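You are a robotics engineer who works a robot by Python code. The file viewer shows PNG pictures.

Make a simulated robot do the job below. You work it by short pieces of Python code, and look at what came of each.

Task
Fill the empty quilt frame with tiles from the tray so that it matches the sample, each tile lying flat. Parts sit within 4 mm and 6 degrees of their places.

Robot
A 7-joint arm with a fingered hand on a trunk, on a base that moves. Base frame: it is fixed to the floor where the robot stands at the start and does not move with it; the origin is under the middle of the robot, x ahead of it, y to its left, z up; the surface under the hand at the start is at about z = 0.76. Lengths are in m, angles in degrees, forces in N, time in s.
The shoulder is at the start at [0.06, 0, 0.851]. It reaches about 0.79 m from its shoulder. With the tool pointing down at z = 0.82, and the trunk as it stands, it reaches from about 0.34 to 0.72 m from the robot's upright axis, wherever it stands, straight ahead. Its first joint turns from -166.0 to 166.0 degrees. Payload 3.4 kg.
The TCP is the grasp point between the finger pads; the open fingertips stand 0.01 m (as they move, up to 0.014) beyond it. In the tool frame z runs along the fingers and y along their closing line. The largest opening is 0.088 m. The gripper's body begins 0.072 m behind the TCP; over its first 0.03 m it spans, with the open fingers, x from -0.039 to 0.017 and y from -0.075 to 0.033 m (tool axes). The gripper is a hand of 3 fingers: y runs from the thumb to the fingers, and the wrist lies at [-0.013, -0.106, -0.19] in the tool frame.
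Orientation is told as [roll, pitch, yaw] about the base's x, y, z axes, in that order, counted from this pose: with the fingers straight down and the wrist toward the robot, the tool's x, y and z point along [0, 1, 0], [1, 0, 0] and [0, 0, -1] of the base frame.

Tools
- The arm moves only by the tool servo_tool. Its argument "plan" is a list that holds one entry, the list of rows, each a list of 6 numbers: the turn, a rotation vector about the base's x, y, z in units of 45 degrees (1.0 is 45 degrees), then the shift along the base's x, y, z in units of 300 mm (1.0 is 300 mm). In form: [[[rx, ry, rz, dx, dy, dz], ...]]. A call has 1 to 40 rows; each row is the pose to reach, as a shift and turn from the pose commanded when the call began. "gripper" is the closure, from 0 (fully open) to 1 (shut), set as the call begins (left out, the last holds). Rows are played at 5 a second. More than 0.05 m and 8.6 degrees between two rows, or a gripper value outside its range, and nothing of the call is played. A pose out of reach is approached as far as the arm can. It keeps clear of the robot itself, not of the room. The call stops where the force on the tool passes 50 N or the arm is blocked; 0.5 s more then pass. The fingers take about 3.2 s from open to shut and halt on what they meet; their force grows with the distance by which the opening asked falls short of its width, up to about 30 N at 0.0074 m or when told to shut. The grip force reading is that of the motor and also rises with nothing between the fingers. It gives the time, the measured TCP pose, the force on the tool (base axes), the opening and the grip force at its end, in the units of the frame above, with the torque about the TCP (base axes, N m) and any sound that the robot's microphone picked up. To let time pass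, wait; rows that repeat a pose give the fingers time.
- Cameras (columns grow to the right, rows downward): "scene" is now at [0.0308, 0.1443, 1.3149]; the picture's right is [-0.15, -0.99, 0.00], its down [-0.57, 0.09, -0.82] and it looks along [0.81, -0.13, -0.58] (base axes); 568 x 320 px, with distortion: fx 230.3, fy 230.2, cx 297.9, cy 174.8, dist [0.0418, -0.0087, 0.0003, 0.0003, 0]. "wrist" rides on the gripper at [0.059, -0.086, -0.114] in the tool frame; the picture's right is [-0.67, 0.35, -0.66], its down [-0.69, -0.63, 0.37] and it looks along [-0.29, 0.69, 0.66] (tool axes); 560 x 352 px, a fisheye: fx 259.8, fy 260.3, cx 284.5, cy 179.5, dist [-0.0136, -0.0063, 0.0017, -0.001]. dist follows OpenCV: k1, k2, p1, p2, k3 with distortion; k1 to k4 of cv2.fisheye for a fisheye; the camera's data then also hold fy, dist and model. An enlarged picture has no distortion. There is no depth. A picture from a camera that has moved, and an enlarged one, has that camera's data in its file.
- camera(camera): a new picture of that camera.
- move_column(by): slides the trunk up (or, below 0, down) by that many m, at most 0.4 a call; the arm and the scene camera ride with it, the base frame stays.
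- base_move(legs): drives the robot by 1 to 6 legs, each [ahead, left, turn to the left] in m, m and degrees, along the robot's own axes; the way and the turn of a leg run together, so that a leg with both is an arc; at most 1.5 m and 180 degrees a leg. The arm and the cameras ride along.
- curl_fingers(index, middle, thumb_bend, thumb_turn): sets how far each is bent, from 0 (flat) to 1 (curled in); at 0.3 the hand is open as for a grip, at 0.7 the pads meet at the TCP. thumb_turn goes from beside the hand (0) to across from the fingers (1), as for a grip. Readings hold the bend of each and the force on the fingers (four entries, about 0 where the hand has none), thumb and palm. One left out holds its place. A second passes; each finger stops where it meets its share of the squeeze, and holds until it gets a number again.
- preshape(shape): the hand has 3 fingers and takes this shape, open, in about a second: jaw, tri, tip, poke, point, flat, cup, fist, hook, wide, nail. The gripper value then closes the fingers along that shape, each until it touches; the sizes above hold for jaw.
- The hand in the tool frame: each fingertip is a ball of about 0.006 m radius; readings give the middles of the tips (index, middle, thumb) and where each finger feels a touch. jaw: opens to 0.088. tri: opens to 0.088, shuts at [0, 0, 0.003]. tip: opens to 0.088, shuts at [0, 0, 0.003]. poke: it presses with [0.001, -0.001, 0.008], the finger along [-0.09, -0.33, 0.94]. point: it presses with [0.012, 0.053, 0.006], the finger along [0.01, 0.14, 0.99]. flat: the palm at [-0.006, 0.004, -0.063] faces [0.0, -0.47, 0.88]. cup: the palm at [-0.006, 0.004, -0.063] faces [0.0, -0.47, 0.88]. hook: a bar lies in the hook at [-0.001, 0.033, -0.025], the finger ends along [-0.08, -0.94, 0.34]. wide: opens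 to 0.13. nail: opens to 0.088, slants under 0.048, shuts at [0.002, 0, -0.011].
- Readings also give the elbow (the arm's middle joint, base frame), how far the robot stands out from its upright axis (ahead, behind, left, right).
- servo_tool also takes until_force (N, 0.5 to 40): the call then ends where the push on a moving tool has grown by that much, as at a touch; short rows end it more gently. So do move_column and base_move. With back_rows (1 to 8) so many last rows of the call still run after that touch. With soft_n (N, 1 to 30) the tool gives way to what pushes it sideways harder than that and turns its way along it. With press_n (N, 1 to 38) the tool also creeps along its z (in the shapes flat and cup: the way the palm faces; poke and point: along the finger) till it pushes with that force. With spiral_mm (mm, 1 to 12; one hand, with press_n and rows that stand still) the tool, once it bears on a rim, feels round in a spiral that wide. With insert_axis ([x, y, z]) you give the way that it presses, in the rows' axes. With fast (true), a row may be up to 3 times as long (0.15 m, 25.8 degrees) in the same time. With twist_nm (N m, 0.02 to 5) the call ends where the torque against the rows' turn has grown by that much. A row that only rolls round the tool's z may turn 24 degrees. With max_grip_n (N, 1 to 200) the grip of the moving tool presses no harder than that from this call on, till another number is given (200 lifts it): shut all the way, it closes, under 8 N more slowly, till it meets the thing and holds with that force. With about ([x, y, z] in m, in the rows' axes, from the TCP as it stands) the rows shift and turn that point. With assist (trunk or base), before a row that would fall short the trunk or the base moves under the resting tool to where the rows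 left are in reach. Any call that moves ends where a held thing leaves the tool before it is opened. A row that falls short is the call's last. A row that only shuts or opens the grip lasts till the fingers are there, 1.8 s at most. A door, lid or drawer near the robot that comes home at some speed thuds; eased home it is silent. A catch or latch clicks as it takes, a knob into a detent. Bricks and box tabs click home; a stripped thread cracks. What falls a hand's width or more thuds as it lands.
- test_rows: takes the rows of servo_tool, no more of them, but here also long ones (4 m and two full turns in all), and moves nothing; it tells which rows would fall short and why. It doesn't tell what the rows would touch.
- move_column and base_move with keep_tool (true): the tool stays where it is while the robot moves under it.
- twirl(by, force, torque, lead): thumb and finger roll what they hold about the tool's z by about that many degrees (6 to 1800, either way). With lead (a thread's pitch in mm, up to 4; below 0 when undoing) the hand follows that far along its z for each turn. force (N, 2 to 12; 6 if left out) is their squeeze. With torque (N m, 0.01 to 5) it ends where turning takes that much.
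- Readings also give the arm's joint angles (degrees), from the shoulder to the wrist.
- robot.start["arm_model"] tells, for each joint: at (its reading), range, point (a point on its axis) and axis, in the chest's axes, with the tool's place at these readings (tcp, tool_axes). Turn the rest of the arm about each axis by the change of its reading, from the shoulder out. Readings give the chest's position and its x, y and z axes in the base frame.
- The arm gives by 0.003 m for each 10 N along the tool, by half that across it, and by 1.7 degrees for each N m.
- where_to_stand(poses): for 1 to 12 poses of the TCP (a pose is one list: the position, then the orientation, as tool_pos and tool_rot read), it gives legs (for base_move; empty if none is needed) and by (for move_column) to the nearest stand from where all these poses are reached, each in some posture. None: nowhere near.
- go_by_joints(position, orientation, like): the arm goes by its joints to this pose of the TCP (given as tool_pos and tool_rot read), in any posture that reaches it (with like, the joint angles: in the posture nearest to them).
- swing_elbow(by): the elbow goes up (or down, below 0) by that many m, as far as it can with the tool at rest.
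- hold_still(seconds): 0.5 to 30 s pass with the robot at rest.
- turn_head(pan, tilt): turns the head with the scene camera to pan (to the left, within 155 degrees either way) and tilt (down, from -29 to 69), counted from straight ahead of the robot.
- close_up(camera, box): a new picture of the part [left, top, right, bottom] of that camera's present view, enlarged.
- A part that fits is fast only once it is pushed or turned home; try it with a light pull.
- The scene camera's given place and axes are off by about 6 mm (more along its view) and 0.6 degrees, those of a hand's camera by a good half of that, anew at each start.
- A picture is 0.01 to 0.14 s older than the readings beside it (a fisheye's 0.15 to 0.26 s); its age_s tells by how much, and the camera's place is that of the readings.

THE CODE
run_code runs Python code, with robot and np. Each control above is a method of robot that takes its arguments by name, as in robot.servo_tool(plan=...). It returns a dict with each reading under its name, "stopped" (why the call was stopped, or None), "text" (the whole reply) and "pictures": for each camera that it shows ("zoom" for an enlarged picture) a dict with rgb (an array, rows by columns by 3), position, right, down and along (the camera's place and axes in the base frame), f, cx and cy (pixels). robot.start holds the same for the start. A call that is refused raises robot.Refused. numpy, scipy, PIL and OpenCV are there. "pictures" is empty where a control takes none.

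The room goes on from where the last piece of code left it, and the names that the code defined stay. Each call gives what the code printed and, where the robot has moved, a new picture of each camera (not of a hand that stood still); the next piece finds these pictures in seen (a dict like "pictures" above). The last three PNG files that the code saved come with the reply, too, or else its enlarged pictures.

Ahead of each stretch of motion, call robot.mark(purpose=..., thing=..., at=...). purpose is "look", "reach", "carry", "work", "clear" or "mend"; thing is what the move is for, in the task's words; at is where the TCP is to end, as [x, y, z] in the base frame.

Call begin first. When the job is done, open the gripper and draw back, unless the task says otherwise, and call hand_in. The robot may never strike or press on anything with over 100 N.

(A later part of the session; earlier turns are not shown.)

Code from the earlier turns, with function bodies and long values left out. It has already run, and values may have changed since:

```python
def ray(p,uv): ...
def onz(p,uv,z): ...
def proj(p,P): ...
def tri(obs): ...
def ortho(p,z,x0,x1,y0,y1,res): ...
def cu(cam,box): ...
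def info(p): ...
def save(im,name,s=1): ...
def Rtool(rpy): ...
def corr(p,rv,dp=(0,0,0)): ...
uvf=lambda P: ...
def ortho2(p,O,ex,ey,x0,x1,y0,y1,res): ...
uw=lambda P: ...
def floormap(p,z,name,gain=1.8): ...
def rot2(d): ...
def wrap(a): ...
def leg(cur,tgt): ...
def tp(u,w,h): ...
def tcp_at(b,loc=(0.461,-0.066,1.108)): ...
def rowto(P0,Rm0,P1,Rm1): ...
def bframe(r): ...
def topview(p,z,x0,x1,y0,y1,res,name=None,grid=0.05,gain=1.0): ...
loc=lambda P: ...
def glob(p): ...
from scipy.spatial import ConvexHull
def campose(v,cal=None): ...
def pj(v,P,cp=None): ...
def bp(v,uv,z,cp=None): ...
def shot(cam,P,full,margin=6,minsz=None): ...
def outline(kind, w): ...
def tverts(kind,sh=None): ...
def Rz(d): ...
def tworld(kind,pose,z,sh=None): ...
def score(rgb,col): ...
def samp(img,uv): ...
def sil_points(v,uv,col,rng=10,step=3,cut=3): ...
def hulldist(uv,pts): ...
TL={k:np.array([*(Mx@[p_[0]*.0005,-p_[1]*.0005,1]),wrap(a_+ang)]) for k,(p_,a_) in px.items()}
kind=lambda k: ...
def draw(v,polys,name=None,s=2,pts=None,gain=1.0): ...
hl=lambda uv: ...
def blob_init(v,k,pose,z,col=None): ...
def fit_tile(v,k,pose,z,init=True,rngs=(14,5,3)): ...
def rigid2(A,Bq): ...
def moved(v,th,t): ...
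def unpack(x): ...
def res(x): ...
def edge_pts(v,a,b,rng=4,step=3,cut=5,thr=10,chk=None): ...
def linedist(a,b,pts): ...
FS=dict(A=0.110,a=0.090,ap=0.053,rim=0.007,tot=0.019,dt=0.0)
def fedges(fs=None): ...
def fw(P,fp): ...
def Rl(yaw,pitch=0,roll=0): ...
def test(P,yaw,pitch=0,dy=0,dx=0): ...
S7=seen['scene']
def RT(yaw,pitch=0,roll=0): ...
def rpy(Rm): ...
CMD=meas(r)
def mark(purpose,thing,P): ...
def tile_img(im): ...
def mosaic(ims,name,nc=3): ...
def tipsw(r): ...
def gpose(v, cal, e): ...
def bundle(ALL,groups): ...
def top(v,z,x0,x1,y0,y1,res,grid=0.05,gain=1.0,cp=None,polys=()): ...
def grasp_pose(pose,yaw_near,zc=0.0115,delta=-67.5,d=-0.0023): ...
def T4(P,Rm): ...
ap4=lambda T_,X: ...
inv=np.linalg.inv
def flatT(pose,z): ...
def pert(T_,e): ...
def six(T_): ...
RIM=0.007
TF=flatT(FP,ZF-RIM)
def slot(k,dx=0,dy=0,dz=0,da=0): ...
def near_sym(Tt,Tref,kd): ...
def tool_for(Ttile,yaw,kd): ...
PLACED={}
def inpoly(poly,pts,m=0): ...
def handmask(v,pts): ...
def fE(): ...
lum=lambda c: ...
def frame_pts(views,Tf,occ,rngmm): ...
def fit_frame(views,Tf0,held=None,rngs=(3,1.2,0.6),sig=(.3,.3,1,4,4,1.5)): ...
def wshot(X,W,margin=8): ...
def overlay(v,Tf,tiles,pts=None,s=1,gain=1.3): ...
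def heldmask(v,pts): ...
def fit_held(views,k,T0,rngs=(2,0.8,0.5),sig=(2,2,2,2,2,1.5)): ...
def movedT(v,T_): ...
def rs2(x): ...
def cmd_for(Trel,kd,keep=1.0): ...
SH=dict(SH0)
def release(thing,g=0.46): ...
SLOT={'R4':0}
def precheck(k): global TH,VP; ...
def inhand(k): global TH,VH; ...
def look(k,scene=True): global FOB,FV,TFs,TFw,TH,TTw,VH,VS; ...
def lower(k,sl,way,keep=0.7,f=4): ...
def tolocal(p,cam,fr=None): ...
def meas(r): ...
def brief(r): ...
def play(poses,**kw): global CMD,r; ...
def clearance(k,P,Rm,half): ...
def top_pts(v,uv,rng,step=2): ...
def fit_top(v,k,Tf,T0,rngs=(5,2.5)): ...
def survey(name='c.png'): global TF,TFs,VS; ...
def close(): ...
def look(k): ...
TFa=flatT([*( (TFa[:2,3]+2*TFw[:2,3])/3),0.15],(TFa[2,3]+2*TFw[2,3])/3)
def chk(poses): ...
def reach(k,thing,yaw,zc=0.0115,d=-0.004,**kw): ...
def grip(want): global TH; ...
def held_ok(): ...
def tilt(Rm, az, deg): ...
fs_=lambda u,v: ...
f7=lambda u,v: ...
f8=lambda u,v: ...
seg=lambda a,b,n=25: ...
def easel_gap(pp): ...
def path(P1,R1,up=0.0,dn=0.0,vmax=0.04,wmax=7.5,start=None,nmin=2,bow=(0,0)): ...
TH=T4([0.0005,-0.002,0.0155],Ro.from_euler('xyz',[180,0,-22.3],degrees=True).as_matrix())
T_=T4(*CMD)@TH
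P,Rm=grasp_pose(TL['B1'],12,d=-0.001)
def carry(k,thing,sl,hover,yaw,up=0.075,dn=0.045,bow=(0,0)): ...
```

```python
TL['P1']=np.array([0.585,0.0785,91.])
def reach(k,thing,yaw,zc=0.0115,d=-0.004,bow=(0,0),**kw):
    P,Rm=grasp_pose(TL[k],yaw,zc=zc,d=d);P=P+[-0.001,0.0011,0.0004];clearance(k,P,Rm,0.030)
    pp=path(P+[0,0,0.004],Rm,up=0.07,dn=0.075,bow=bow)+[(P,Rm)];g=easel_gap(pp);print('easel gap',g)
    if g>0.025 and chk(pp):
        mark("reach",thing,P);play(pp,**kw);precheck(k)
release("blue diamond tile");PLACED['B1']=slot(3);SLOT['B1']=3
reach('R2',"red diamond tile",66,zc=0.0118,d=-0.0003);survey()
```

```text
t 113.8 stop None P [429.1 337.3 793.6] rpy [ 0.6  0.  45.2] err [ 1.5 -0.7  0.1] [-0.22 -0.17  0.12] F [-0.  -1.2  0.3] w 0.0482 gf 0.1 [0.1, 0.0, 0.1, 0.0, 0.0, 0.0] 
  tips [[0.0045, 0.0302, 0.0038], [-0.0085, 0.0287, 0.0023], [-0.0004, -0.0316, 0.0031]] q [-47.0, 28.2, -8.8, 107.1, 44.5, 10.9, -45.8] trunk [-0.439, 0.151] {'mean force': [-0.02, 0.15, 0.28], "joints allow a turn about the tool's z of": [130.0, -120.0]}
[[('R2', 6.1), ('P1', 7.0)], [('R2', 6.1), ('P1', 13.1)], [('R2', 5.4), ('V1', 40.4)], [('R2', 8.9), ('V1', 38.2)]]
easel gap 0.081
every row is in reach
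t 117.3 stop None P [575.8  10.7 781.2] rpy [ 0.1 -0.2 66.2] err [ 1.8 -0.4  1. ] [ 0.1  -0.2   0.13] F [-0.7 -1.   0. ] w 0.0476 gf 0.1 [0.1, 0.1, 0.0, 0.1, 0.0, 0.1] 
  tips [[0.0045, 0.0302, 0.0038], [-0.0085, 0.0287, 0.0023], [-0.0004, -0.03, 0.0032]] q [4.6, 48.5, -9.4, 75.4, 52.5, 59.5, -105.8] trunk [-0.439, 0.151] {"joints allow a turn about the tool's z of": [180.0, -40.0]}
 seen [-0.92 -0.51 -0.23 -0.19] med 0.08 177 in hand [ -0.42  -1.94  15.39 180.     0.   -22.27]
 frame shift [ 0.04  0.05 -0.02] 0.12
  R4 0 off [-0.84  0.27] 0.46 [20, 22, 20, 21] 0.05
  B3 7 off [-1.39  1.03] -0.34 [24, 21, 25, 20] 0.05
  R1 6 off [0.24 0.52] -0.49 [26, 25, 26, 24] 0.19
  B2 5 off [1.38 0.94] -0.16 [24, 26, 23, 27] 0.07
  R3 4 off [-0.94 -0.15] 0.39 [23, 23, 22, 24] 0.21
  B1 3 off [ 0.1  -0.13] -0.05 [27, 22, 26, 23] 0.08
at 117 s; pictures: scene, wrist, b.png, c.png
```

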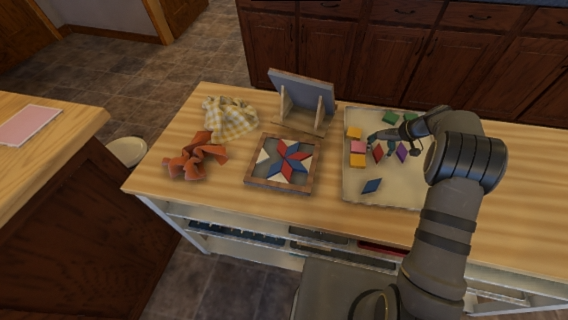

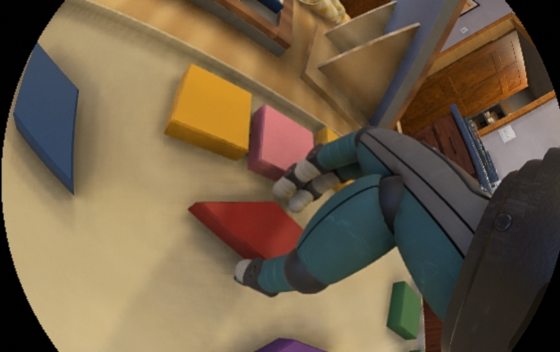

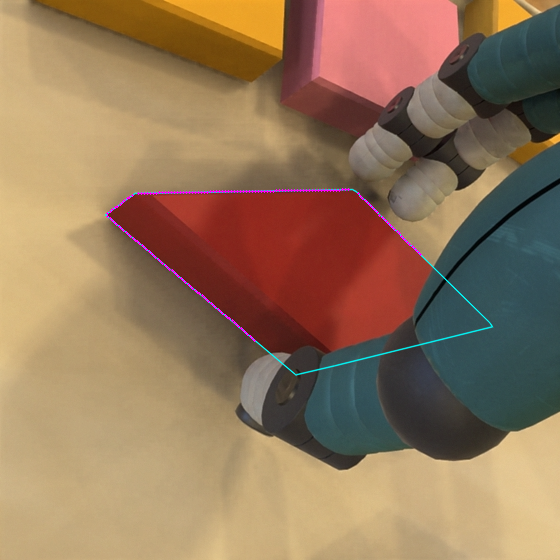

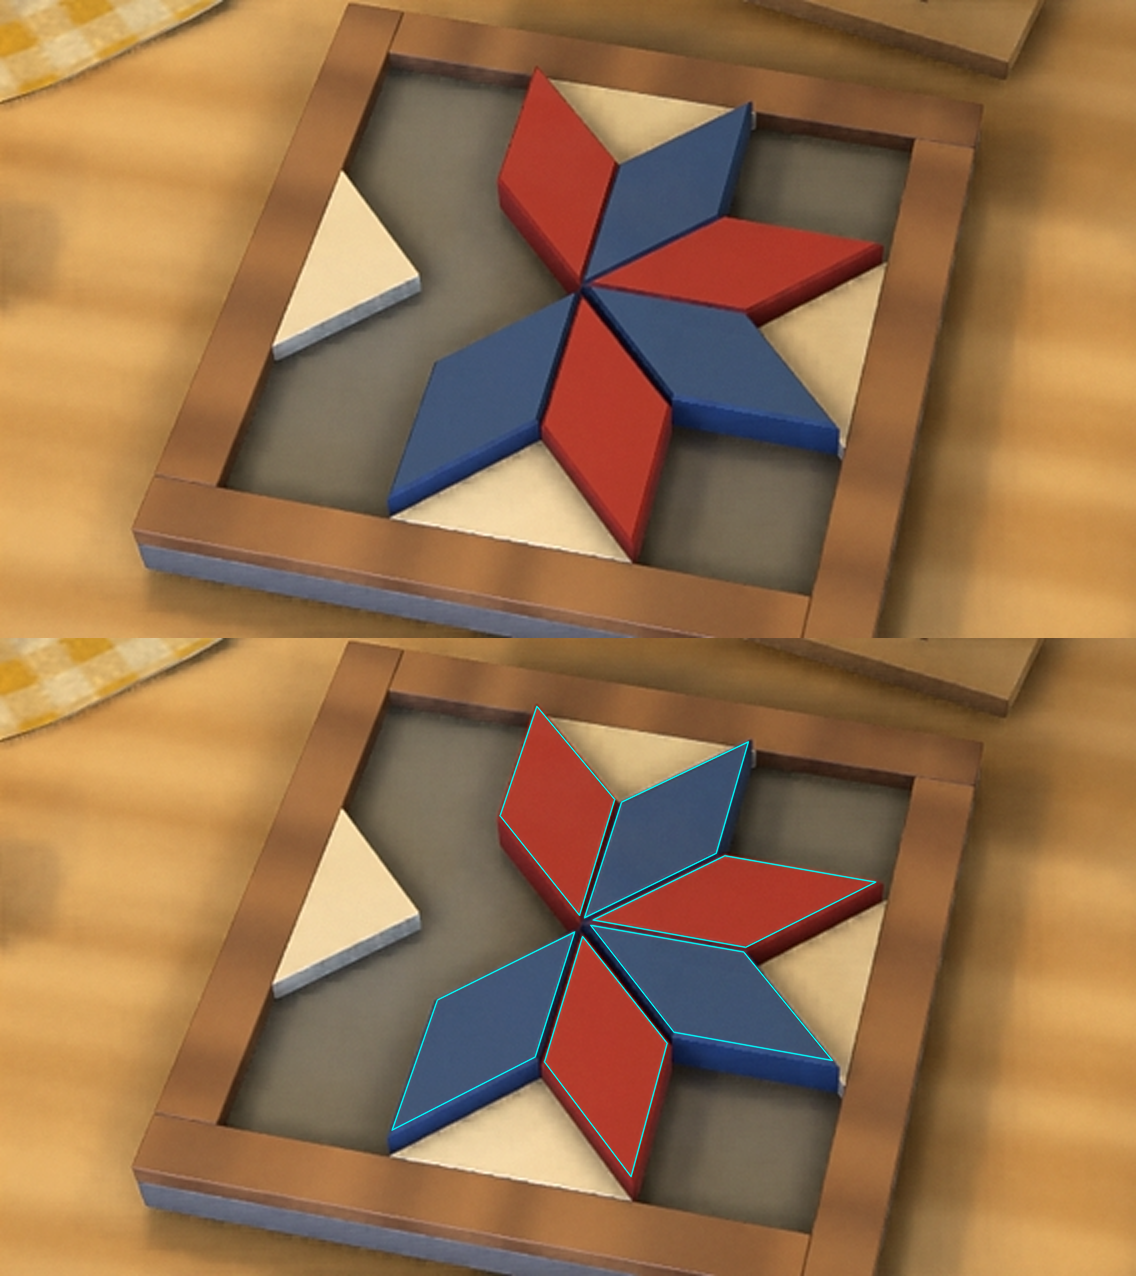

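```python
_frame_pts=frame_pts
def frame_pts(views,Tf,occ,rngmm):
    out=_frame_pts([v for v in views if 'cq' not in v],Tf,occ,rngmm);E=fE()
    for v in views:
        if 'cq' not in v: continue
        cp=campose(v);hs=[hl(pj(v,X,cp)) for X in occ if ((X-cp[1])@cp[0])[:,2].min()>0.01];q_=v['cq']
        for e in [('in2',q_),('in1',(q_+1)%4)]:
            X=ap4(Tf,E[e]);dep=((X-cp[1])@cp[0])[:,2]
            if dep.min()<0.03: continue
            a,b=pj(v,X,cp);rng=max(2,min(rngmm,1.5)*1e-3*v['f']/dep.mean())
            pts=edge_pts(v,a,b,rng=rng,step=max(3,np.linalg.norm(b-a)/25),cut=max(6,np.linalg.norm(b-a)*0.1),thr=18)
            if not len(pts): continue
            ok=~handmask(v,pts)
            for h in hs: ok&=~inpoly(h,pts,3+rng)
            if ok.sum()>=4: out.append((v,e,pts[ok],dep.mean()/v['f']*1e3))
    return out
_heldmask=heldmask;OCC=[]
def heldmask(v,pts):
    m=_heldmask(v,pts)
    if len(pts):
        for X in OCC: m|=inpoly(hl(pj(v,X)),pts,4)
    return m
def occluders(Tf,Tt,cp,k):   # solids in front of the held tile's lower edges
    L=[ap4(Tf@t,tverts(kind(j))) for j,t in PLACED.items()];a,A,ap=FS['a'],FS['A'],FS['ap']
    for q_ in range(4):
        L+=[ap4(Tf,np.array(X)@Rz(90*q_).T) for X in ([[a,ap-a,RIM],[ap,0,RIM],[a,a-ap,RIM]],[[a,-A,RIM],[a,A,RIM],[A,A,RIM],[A,-A,RIM]])]
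    out=[];o=ap4(Tt,np.c_[outline(kind(k),SH['w'+kind(k)]),np.zeros(4)])[:,:2];eq=ConvexHull(o).equations;front=eq[eq[:,:2]@cp[1][:2]+eq[:,2]>0]
    for X in L:
        if ((X-cp[1])@cp[0])[:,2].min()>0.01 and any((X[:,:2]@e[:2]+e[2]).min()>-0.006 for e in front): out.append(X)
    return out
def look(k,sig=(2,2,2,2,2,1.5)):
    global TH,TFw,TTw,VH,FOB,FV,OCC
    W=robot.camera(camera='wrist')['pictures']['wrist'];Tt=T4(*CMD);T0=Tt@TH;V_=tverts(kind(k));views=[];E=fE()
    for q_ in range(4):
        v=wshot(ap4(TFa,np.vstack([E[('tb',q_)],E[('t1',q_)]])),W)
        if v is not None: v['q']=q_;views.append(v)
        v=wshot(ap4(TFa,np.vstack([E[('in2',q_)],E[('in1',(q_+1)%4)]])),W)
        if v is not None: v['cq']=q_;views.append(v)
    FV=views;TFw,ob=fit_frame(views,TFa,ap4(T0,V_));FOB=ob
    VH=tolocal(cu('wrist',[165,140,345,305]),'wrist');OCC=occluders(TFw,T0,campose(VH),k)
    try: TTw,oh=fit_held([VH],k,T0,rngs=(3,1.2,0.5),sig=sig)
    finally: OCC=[]
    TH=inv(Tt)@TTw
    ims=[overlay(VH,TFw,[ap4(TTw,V_)],oh[0][2])]+[overlay(v,TFw,[],np.vstack([o[2] for o in ob if o[0] is v])) for v in views if any(o[0] is v for o in ob)]
    rel=inv(TFw)@TTw;print(' tile in frame',six(rel),' in hand',six(TH))
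    print(' ',{e:(len(p_),round(float(np.median(linedist(*pj(v,ap4(TFw,E[e])),p_)*sc)),2)) for v,e,p_,sc in ob})
    mosaic(ims[:6],'a.png');return rel
def lower(k,sl,way,f=4):
    tg=[cmd_for(slot(sl,*(np.array(w_[:3])*1e-3),*w_[3:]),kind(k)) for w_ in way]
    play(tg,until_force=f);rel=look(k,sig=(.3,.3,2,2,2,.15));print(' goal',six(slot(sl)));return rel
close();inhand('R2')
if held_ok(): rel=carry('R2',"red diamond tile",2,slot(2,dx=-0.0007,dy=0.0007,dz=0.0195),0)
```

```text
t 118.7 stop None P [575.7  10.7 781.2] rpy [ 0.1 -0.2 66.2] err [ 1.7 -0.4  1. ] [ 0.1  -0.2   0.13] F [-1.2 -0.4  0.8] w 0.0313 gf 7.7 [4.6, 2.8, 0.1, 0.0, 7.4, 0.1] 
  tips [[0.0051, 0.021, 0.0026], [-0.0085, 0.0216, 0.0032], [-0.0002, -0.0232, 0.0023]] q [4.6, 48.5, -9.4, 75.4, 52.5, 59.5, -105.8] trunk [-0.439, 0.151] {'mean force': [0.23, -0.23, 0.14], 'touch': [[0.0049, 0.0174, 0.0026], [-0.0085, 0.017, 0.0034], [0.0007, -0.0198, 0.0027]], "joints allow a turn about the tool's z of": [180.0, -40.0]}
 held [-0.59  0.04 -0.05  0.35  0.05  0.18] sd [0.21 0.27 0.1  0.12 0.1  0.16] [(174, 0.013)]
 in hand [  -0.72   -1.74   15.21 -179.41    0.02  -22.22]
easel gap 0.065
every row is in reach
t 122.1 stop None P [451.  364.4 812.8] rpy [ 0.4 -0.6  0.6] err [-0.5 -0.5  1.3] [ 0.2  -0.05  0.17] F [ 0.   0.5 -0.4] w 0.0306 gf 8.4 [4.8, 2.8, 0.0, 0.0, 7.7, 0.1] 
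  tips [[0.0051, 0.021, 0.0026], [-0.0085, 0.0216, 0.0032], [-0.0002, -0.0234, 0.0015]] q [-92.1, 52.9, -59.6, 90.9, 26.4, 31.7, 36.1] trunk [-0.439, 0.151] {'touch': [[0.0047, 0.0169, 0.0027], [-0.0091, 0.017, 0.0034], [-0.0002, -0.0186, 0.0028]], "joints allow a turn about the tool's z of": [70.0, -140.0]}
 frame wrist [-0.15  0.19 -0.11  0.28  0.66 -1.17] sd [0.02 0.04 0.02 0.03 0.02 0.04] n 194 med 0.043
 held [ 1.49 -0.41 -1.02 -0.39  0.3   0.25] sd [0.26 0.22 0.11 0.13 0.09 0.17] [(167, 0.012)]
 tile in frame [-20.13  45.14  20.97  -1.18  -1.29 111.6 ]  in hand [ -0.42  -2.13  14.96 179.65   1.23 -21.19]
  {('tb', 1): (36, 0.06), ('t1', 1): (31, 0.01), ('t2', 1): (6, -0.06), ('tb', 2): (15, 0.06), ('tb', 3): (26, -0.0), ('in2', 0): (20, 0.02), ('in1', 1): (20, -0.04), ('in2', 1): (20, -0.29), ('in1', 2): (20, -0.07)}
 goal [-18.6  44.9   0.    0.    0.  112.5]
at 122 s; pictures: scene, wrist, b.png, a.png
```

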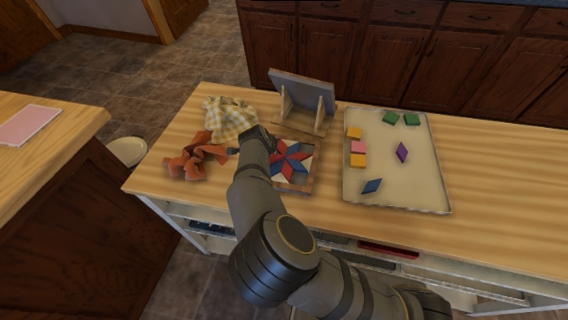

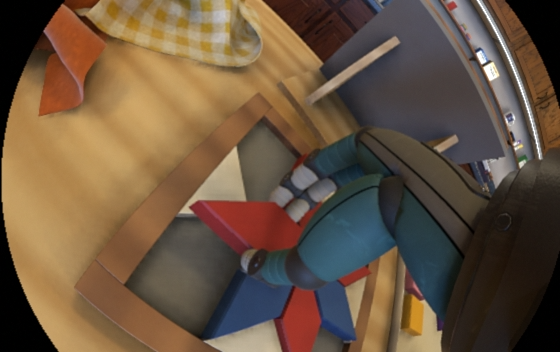

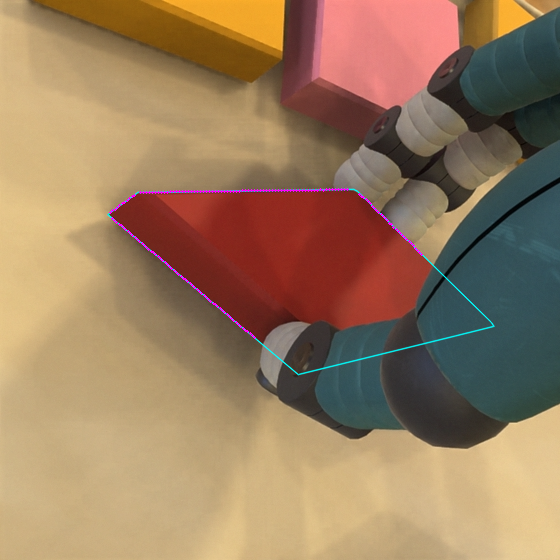

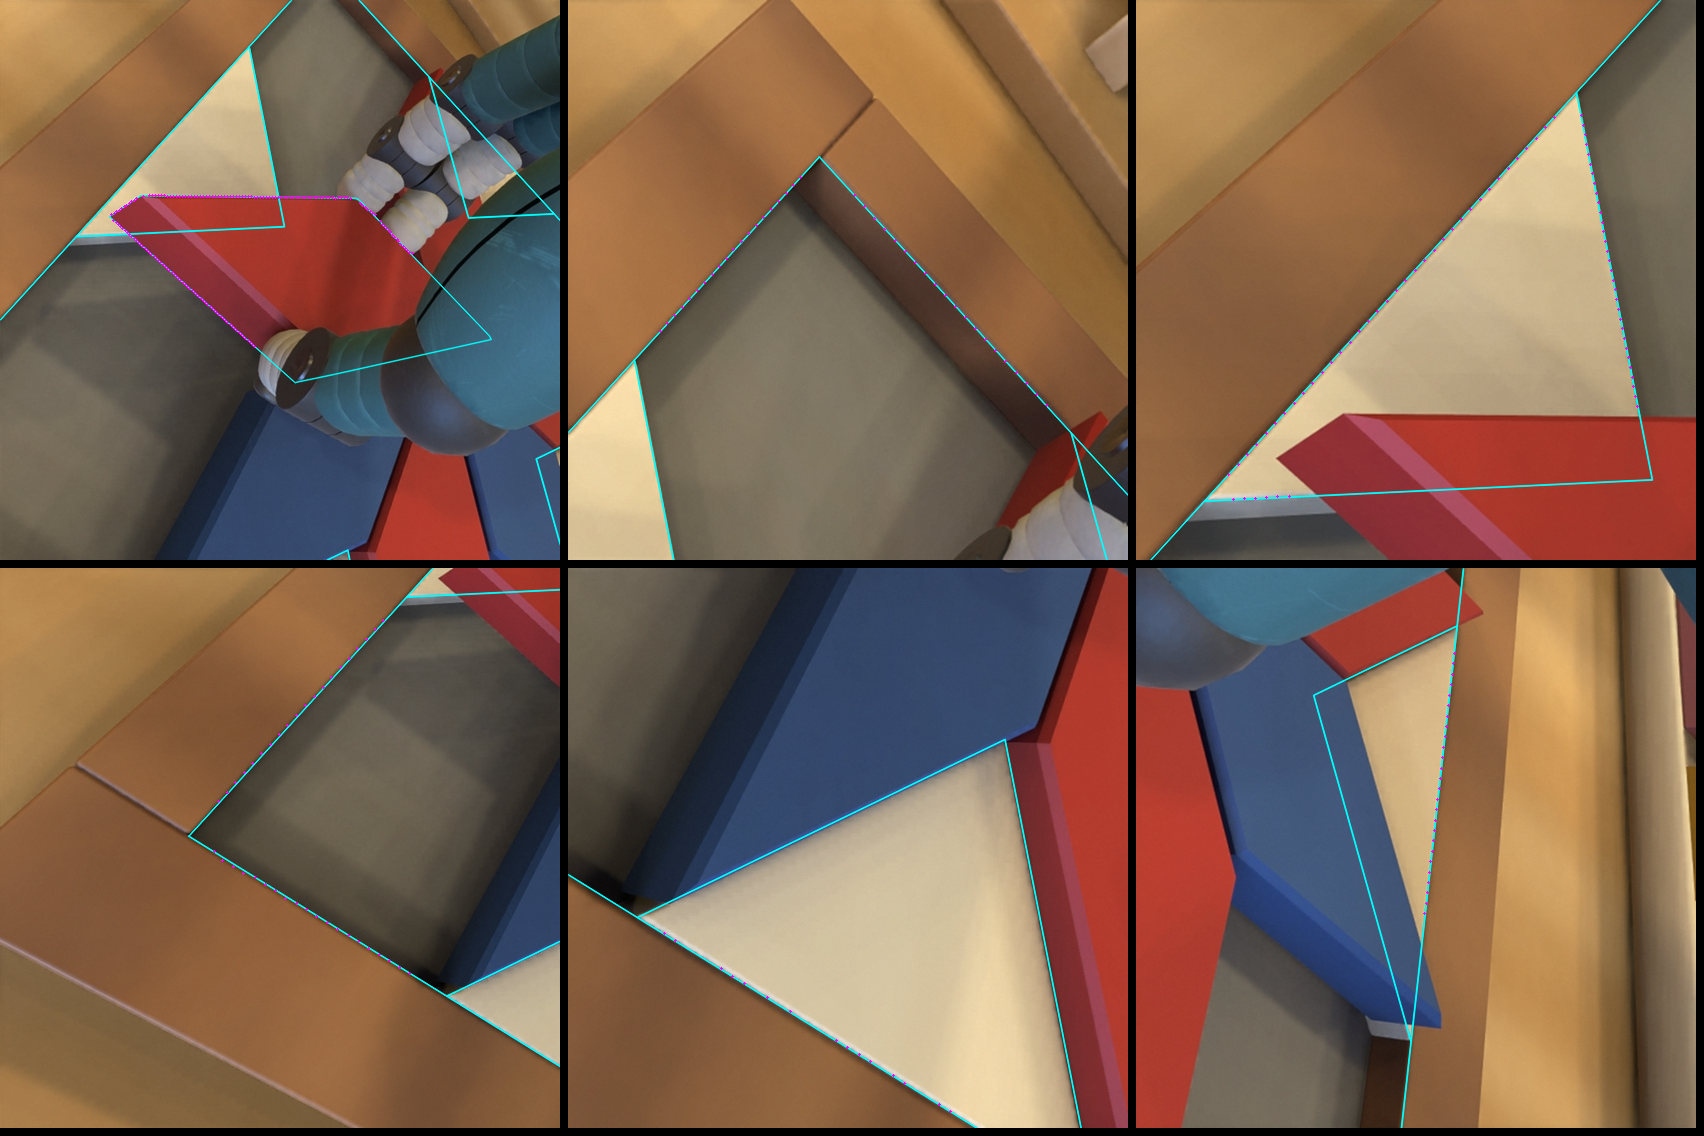

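```python
rel=lower('R2',2,[(-0.7,0.3,17.5),(-0.7,0.3,13),(-0.7,0.3,8),(-0.7,0.3,3),(-0.7,0.3,0.1)])
```

```text
t 123.5 stop None P [453.2 363.5 792.1] rpy [-1.4  0.1  1.1] err [ 0.8 -1.9  1.5] [ 0.02  0.02 -0.25] F [ 0.  -0.3  1.6] w 0.0306 gf 8.1 [4.9, 2.9, 0.0, 0.1, 7.9, 0.0] 
  tips [[0.0051, 0.021, 0.0026], [-0.0085, 0.0216, 0.0032], [-0.0002, -0.0234, 0.0015]] q [-90.4, 55.7, -57.8, 89.0, 26.4, 31.9, 36.2] trunk [-0.439, 0.151] {'touch': [[0.0056, 0.0171, 0.0031], [-0.0091, 0.0164, 0.0027], [-0.0004, -0.0184, 0.0022]], "joints allow a turn about the tool's z of": [60.0, -130.0]}
 frame wrist [ 0.03  0.12  0.24  0.69  0.72 -2.67] sd [0.02 0.04 0.02 0.04 0.02 0.04] n 186 med 0.045
 held [-0.09  0.05  0.01  0.03  0.   -0.01] sd [0.19 0.18 0.08 0.08 0.06 0.11] [(169, 0.014)]
 tile in frame [-19.4   45.27   1.47   0.21   0.21 112.15]  in hand [ -0.41  -2.1   14.97 179.73   1.16 -21.2 ]
  {('tb', 1): (36, 0.05), ('t1', 1): (35, 0.03), ('tb', 2): (4, 0.14), ('tb', 3): (24, 0.02), ('in2', 0): (20, 0.03), ('in1', 1): (20, -0.09), ('in2', 1): (20, -0.32), ('in1', 2): (20, -0.02), ('in2', 3): (7, -0.13)}
 goal [-18.6  44.9   0.    0.    0.  112.5]
at 123 s; pictures: scene, wrist, a.png
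```

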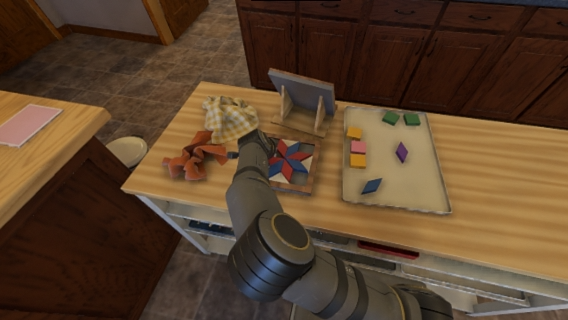

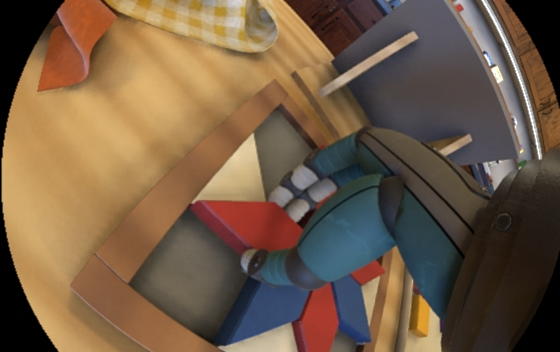

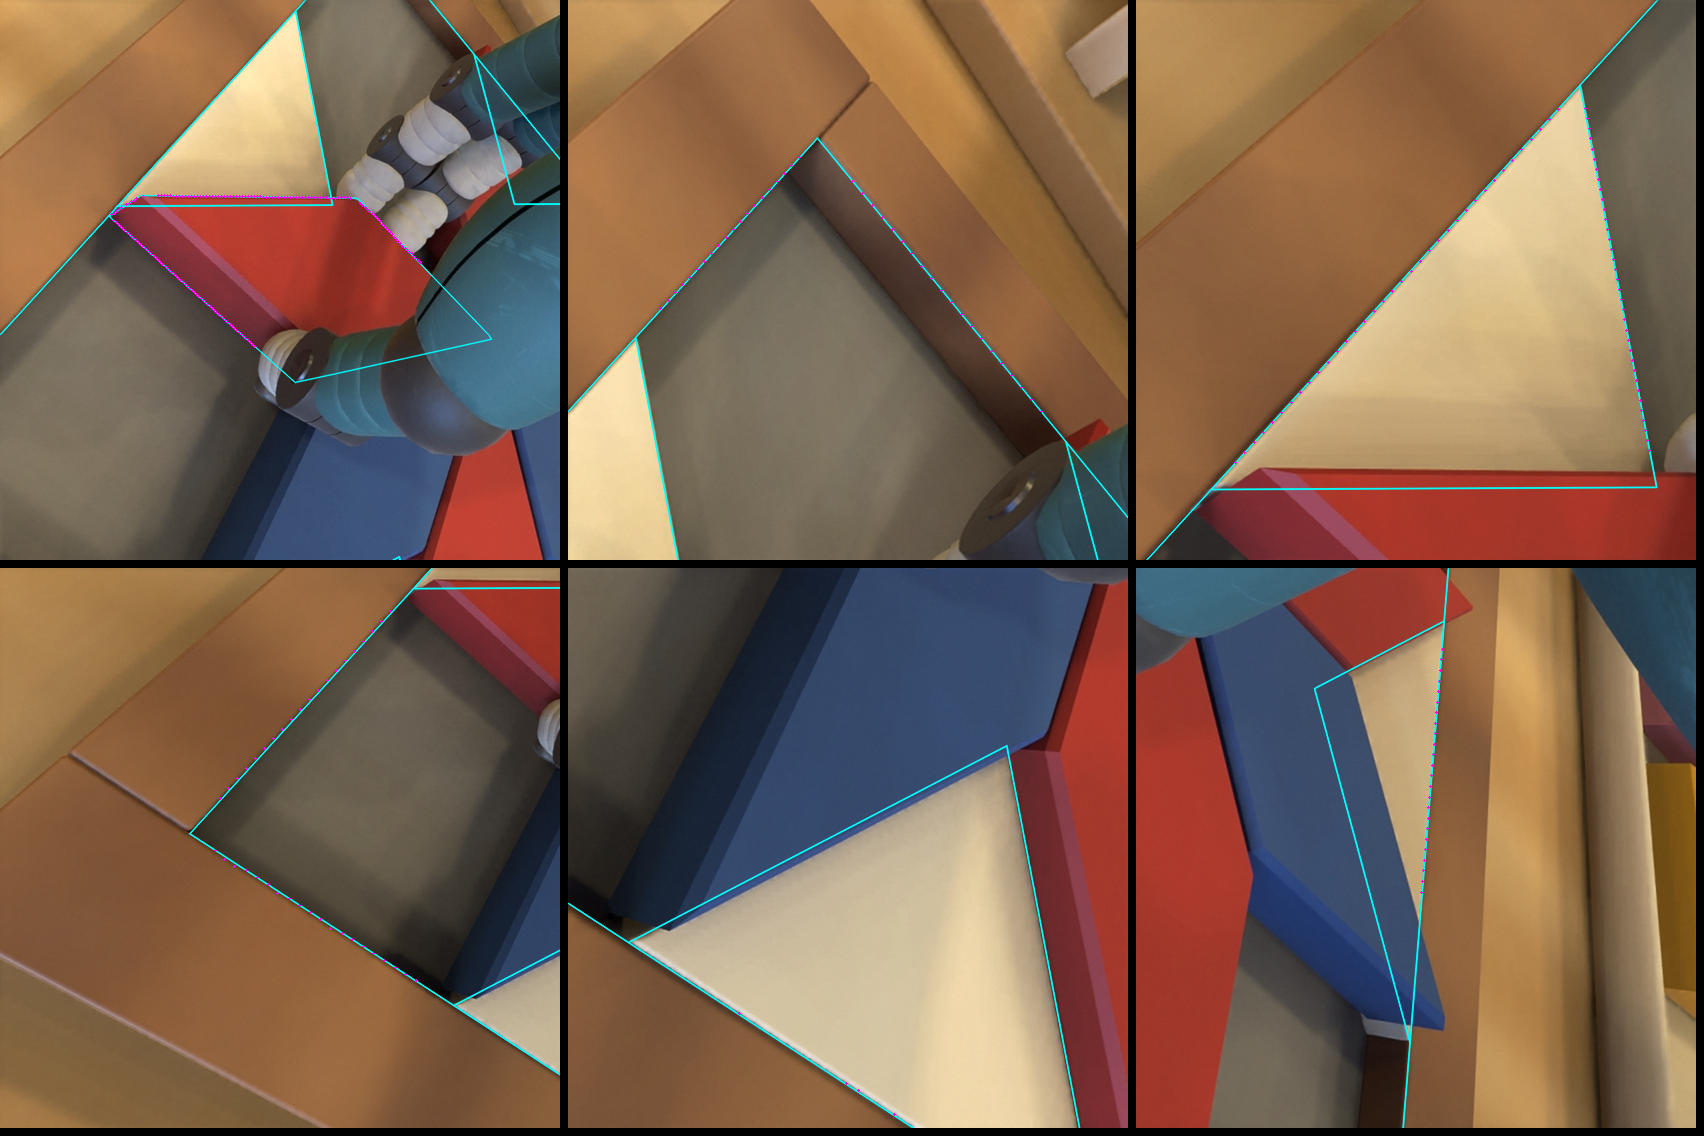

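```python
release("red diamond tile");PLACED['R2']=slot(2);SLOT['R2']=2
reach('B4',"blue diamond tile",26,zc=0.0125,d=-0.0012);survey()
```

```text
t 124.7 stop None P [453.5 364.3 791.8] rpy [-1.4  0.1  1.1] err [ 1.1 -1.1  1.2] [ 0.02  0.02 -0.25] F [-0.7  0.1  0.2] w 0.0459 gf 0.0 [0.0, 0.0, 0.1, 0.1, 0.0, 0.0] 
  tips [[0.0052, 0.0295, 0.0032], [-0.0098, 0.0294, 0.003], [-0.0006, -0.0297, 0.0031]] q [-90.2, 55.8, -57.7, 88.9, 26.4, 31.9, 36.2] trunk [-0.439, 0.151] {'mean force': [-0.15, 0.19, 0.32], "joints allow a turn about the tool's z of": [60.0, -130.0]}
[[('B4', 5.0), ('Y2', 38.5)], [('B4', 5.0), ('Y2', 36.0)], [('B4', 6.4), ('Y2', 96.0)], [('B4', 9.9), ('Y2', 99.5)]]
easel gap 0.129
every row is in reach
t 127.8 stop None P [433.8  26.1 780.6] rpy [ 0.1  0.2 25.6] err [ 0.7 -0.2 -0.3] [ 0.1   0.2  -0.27] F [ 0.   1.1 -0.3] w 0.0463 gf 0.1 [0.0, 0.1, 0.0, 0.1, 0.0, 0.0] 
  tips [[0.0051, 0.0306, 0.0033], [-0.0098, 0.0294, 0.003], [-0.0006, -0.0297, 0.0031]] q [-27.7, 14.9, -35.2, 134.4, 91.9, 25.9, -113.7] trunk [-0.439, 0.151] {"joints allow a turn about the tool's z of": [20.0, -200.0]}
 seen [-0.59  0.    0.31 -2.52] med 0.04 179 in hand [  0.03  -0.61  18.42 180.     0.   -22.81]
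 frame shift [ 0.07  0.13 -0.02] 0.11
  R4 0 off [-0.7   0.27] 0.37 [20, 21, 20, 20] 0.1
  B3 7 off [-1.41  1.02] -0.34 [24, 21, 25, 20] 0.06
  R1 6 off [0.28 0.53] -0.44 [26, 25, 26, 24] 0.21
  B2 5 off [1.4 1. ] -0.26 [24, 26, 23, 27] 0.06
  R3 4 off [-0.96 -0.17] 0.35 [23, 23, 22, 24] 0.23
  B1 3 off [ 0.07 -0.37] -0.36 [27, 22, 26, 23] 0.05
  R2 2 off [-1.04 -0.59] -0.46 [26, 26, 26, 26] 0.15
at 128 s; pictures: scene, wrist, b.png, c.png
```

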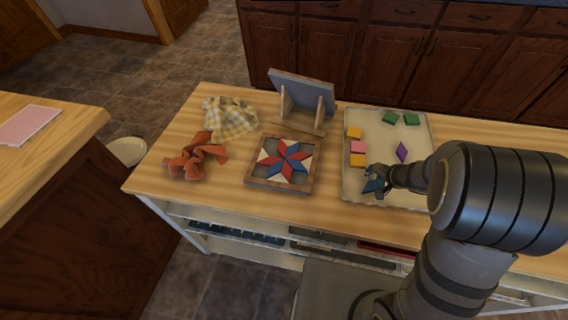

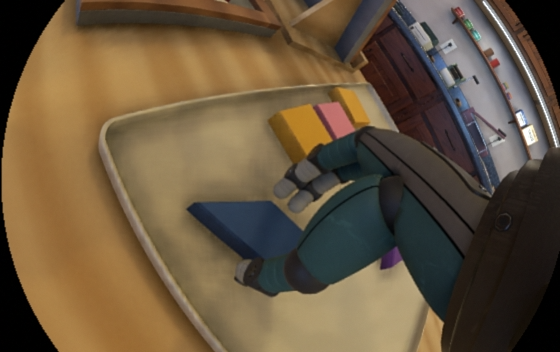

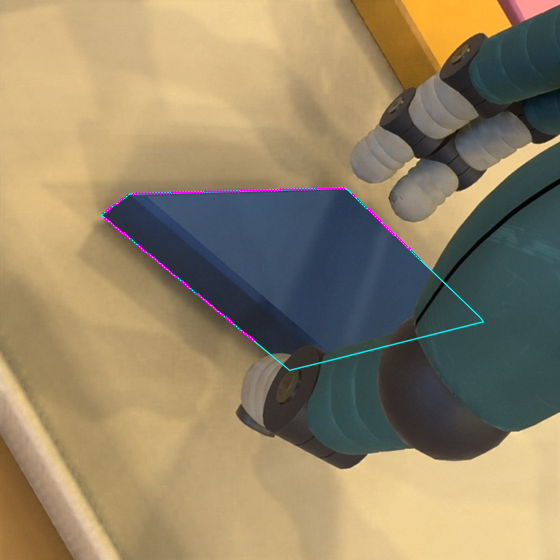

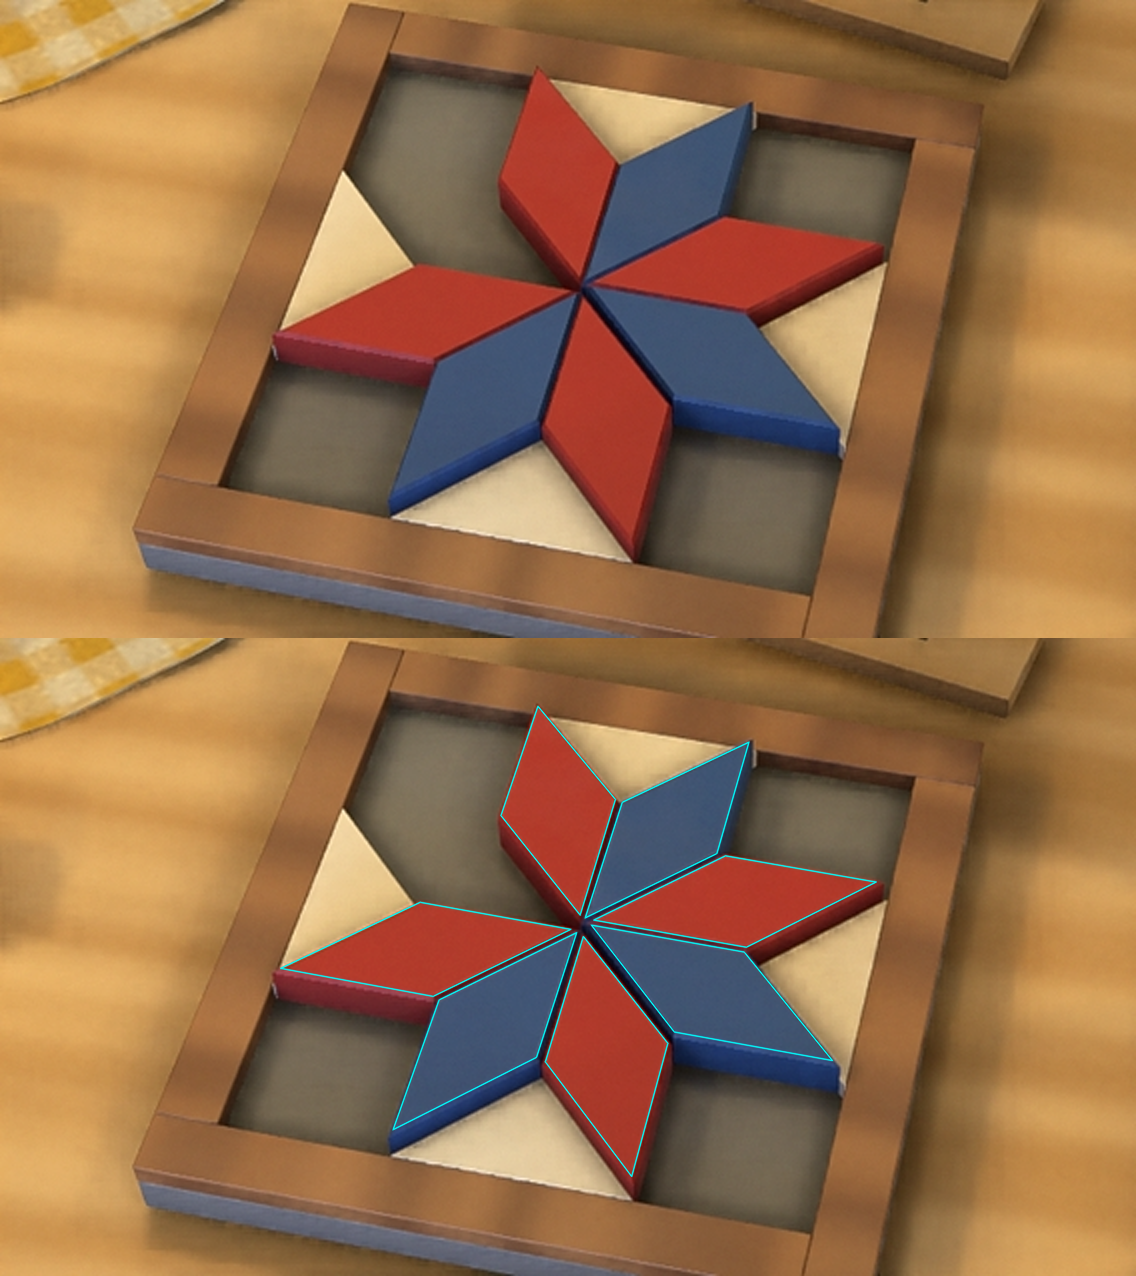

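```python
grip([0.8,None,15.8]);inhand('B4')
def tilted(T_,az,deg):  # lower the edge that lies toward azimuth az
    return pert(T_,[*(np.array([-np.sin(np.radians(az)),np.cos(np.radians(az)),0])*deg),0,0,0])
hv=tilted(slot(1,dx=0.0,dy=0.001,dz=0.021),135,4);print(ap4(hv,tverts('D')[:4])*1e3)
if held_ok() and TH[2,3]<0.0172: rel=carry('B4',"blue diamond tile",1,hv,-45)
```

```text
t 128.9 stop None P [434.5  24.7 778.3] rpy [ 0.   0.1 26. ] err [ 1.1 -1.   0.1] [0.   0.1  0.13] F [-0.3 -0.2 -0.1] w 0.0336 gf 8.4 [2.8, 1.8, 0.0, 0.0, 4.5, 0.0] 
  tips [[0.0053, 0.0224, 0.0038], [-0.0095, 0.0223, 0.0027], [0.0001, -0.0237, 0.0021]] q [-27.2, 15.9, -35.0, 134.1, 93.1, 26.7, -115.4] trunk [-0.439, 0.151] {'mean force': [0.2, 0.01, 0.21], 'touch': [[0.005, 0.0176, 0.0034], [-0.0104, 0.0184, 0.0036], [0.0001, -0.0179, 0.0012]], "joints allow a turn about the tool's z of": [360.0, -200.0]}
 held [-0.11  0.03 -0.74 -0.8  -0.68  2.82] sd [0.22 0.24 0.1  0.13 0.06 0.15] [(176, 0.008)]
 in hand [   0.53   -1.62   12.98 -179.9    -0.06  -22.07]
[[35.6216 86.8983 19.8145]
 [ 1.6307 52.9074 19.8145]
 [ 1.5722  4.8955 22.1855]
 [35.5631 38.8864 22.1855]]
easel gap 0.11
every row is in reach
t 132.6 stop None P [488.2 362.9 811.9] rpy [  0.3  -4.3 -44.3] err [ 0.4 -0.8  1.1] [ 0.24 -0.23  0.12] F [-0.1 -0.   0.2] w 0.0323 gf 8.3 [4.5, 2.4, 0.1, 0.0, 6.9, 0.0] 
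  tips [[0.0053, 0.0224, 0.0038], [-0.0095, 0.0223, 0.0027], [0.0001, -0.0227, 0.0025]] q [-77.0, 77.9, -71.2, 47.9, 27.5, 76.9, 83.4] trunk [-0.439, 0.151] {'touch': [[0.0048, 0.0177, 0.0033], [-0.0098, 0.0178, 0.0036], [-0.0005, -0.0178, 0.0018]], "joints allow a turn about the tool's z of": [10.0, -170.0]}
 frame wrist [0.19 0.25 0.04 0.24 1.22 1.04] sd [0.03 0.03 0.02 0.03 0.03 0.03] n 173 med 0.031
 held [-0.33  0.41 -0.05  0.33 -0.54  0.65] sd [0.28 0.22 0.13 0.1  0.16 0.21] [(158, 0.02)]
 tile in frame [18.62 44.19 20.54 -3.75  2.07 67.35]  in hand [   0.38   -0.96   12.38 -179.64   -0.52  -22.06]
  {('tb', 0): (29, -0.01), ('tb', 1): (36, 0.05), ('t1', 1): (35, 0.02), ('tb', 2): (13, -0.01), ('in2', 0): (20, 0.02), ('in1', 1): (20, -0.08), ('in1', 3): (20, 0.02)}
 goal [18.6 44.9  0.   0.   0.  67.5]
at 133 s; pictures: scene, wrist, b.png, a.png
```

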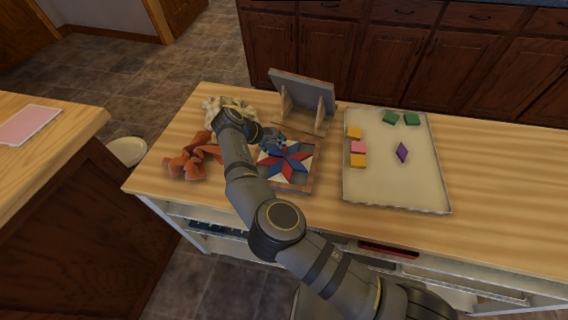

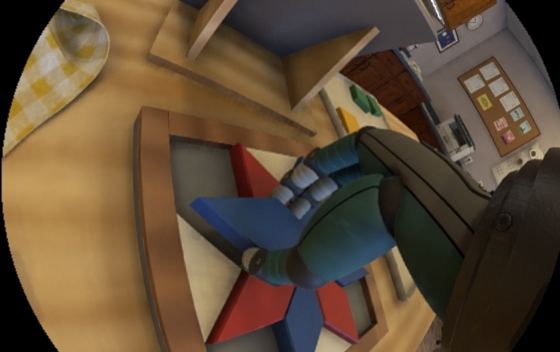

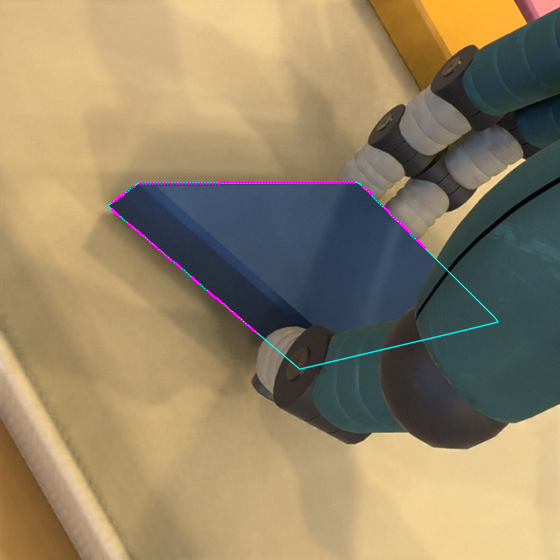

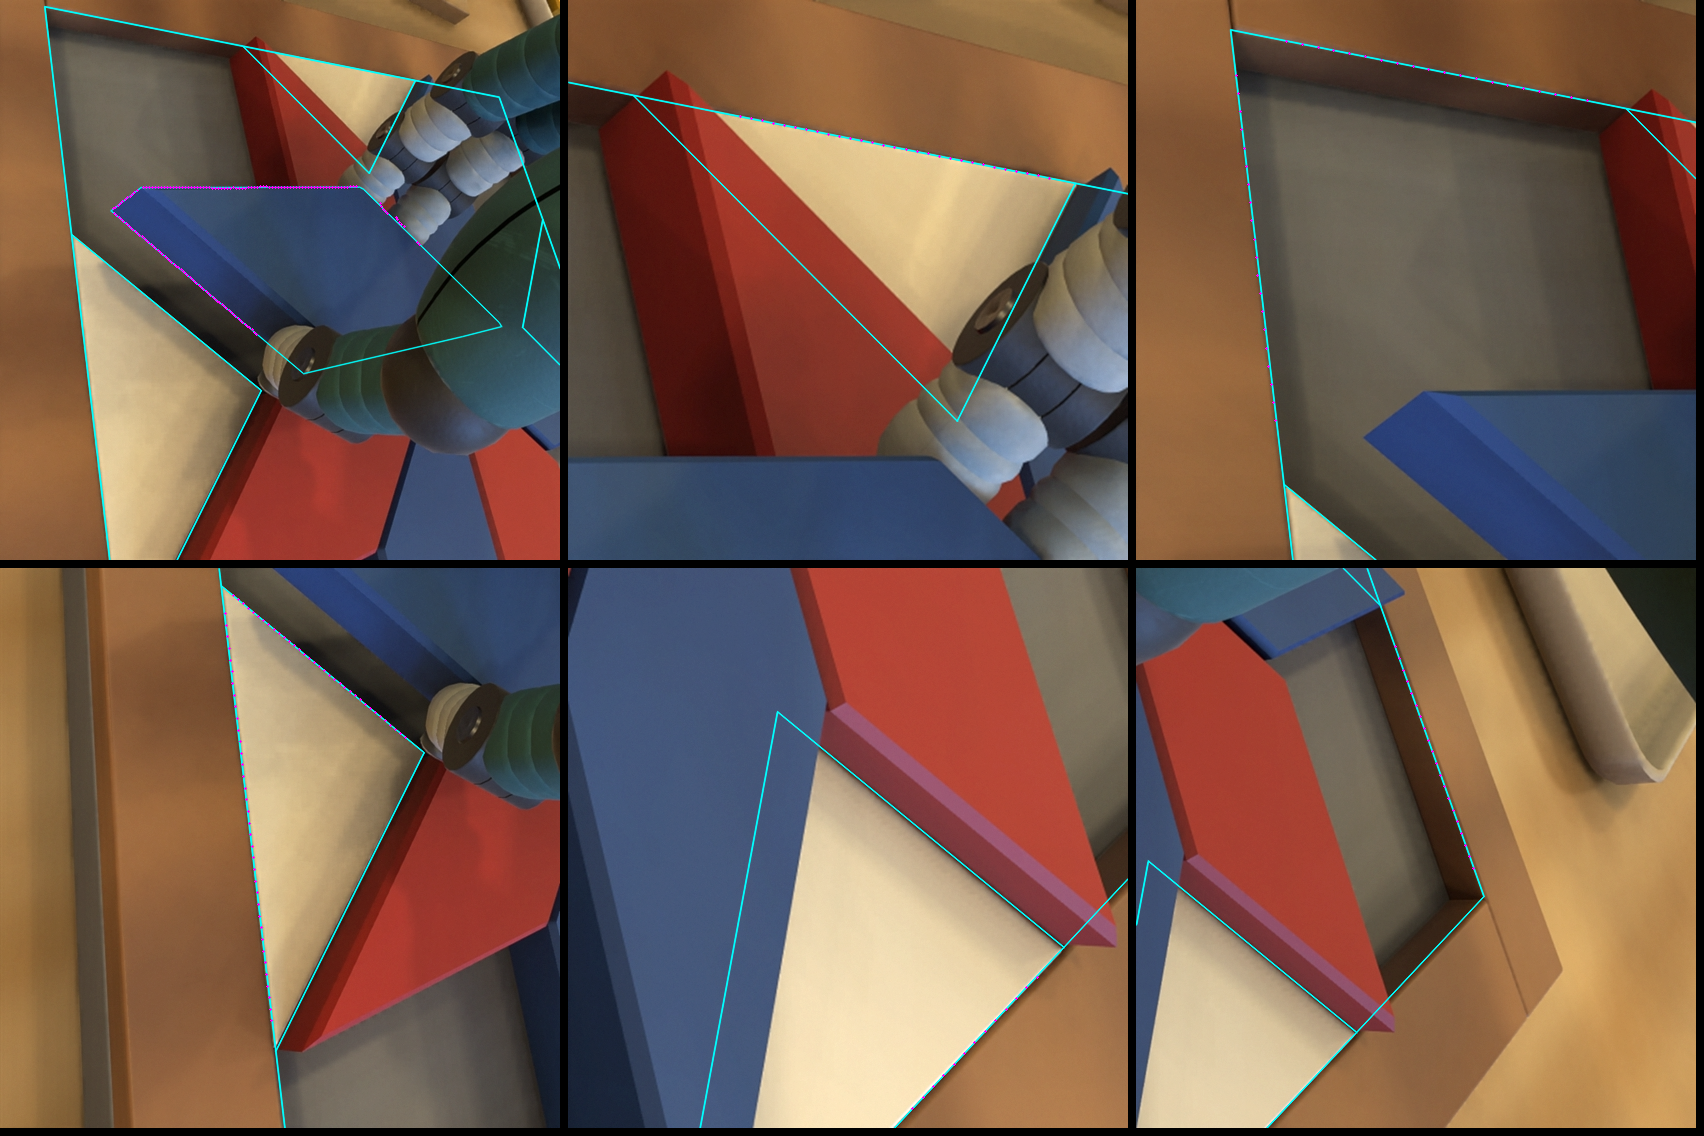

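```python
play([(CMD[0]+[0,0,-d],CMD[1]) for d in (0.003,0.0058,0.0072,0.0072)],until_force=3)
rel=look('B4',sig=(.5,.5,2,2,2,.3))
VS=shot('scene',ap4(TF@slot(1),tverts('D')),S7,minsz=[60,34]);draw(VS,[hl(pj(VS,ap4(TFs@rel,tverts('D'))))],'c.png',2,gain=1.5)
```

```text
t 133.7 stop None P [488.5 362.5 804.6] rpy [  0.3  -4.1 -44.3] err [ 0.7 -1.3  1. ] [ 0.24 -0.03  0.12] F [ 0.2  0.4 -0.7] w 0.0323 gf 8.1 [4.6, 2.5, 0.0, 0.1, 6.9, 0.0] 
  tips [[0.0053, 0.0224, 0.0038], [-0.0095, 0.0223, 0.0027], [0.0001, -0.0227, 0.0025]] q [-76.9, 78.5, -70.9, 47.8, 27.6, 76.3, 83.7] trunk [-0.439, 0.151] {'touch': [[0.005, 0.0177, 0.0027], [-0.0094, 0.0182, 0.0031], [-0.0001, -0.0182, 0.0026]], "joints allow a turn about the tool's z of": [10.0, -170.0]}
 frame wrist [ 0.03  0.33 -0.12 -0.14  1.33  0.38] sd [0.04 0.03 0.02 0.03 0.04 0.04] n 184 med 0.028
 held [-0.12 -0.14  0.04  0.04 -0.02 -0.02] sd [0.24 0.2  0.12 0.08 0.13 0.16] [(161, 0.021)]
 tile in frame [18.94 44.05 14.14 -3.93  1.95 67.55]  in hand [   0.39   -0.92   12.4  -179.81   -0.57  -22.1 ]
  {('tb', 0): (29, -0.01), ('tb', 1): (36, 0.05), ('t1', 1): (33, 0.0), ('tb', 2): (10, 0.69), ('in2', 0): (21, 0.01), ('in1', 1): (20, -0.09), ('in2', 2): (15, -0.03), ('in1', 3): (20, 0.02)}
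at 134 s; pictures: scene, wrist, a.png, c.png
```

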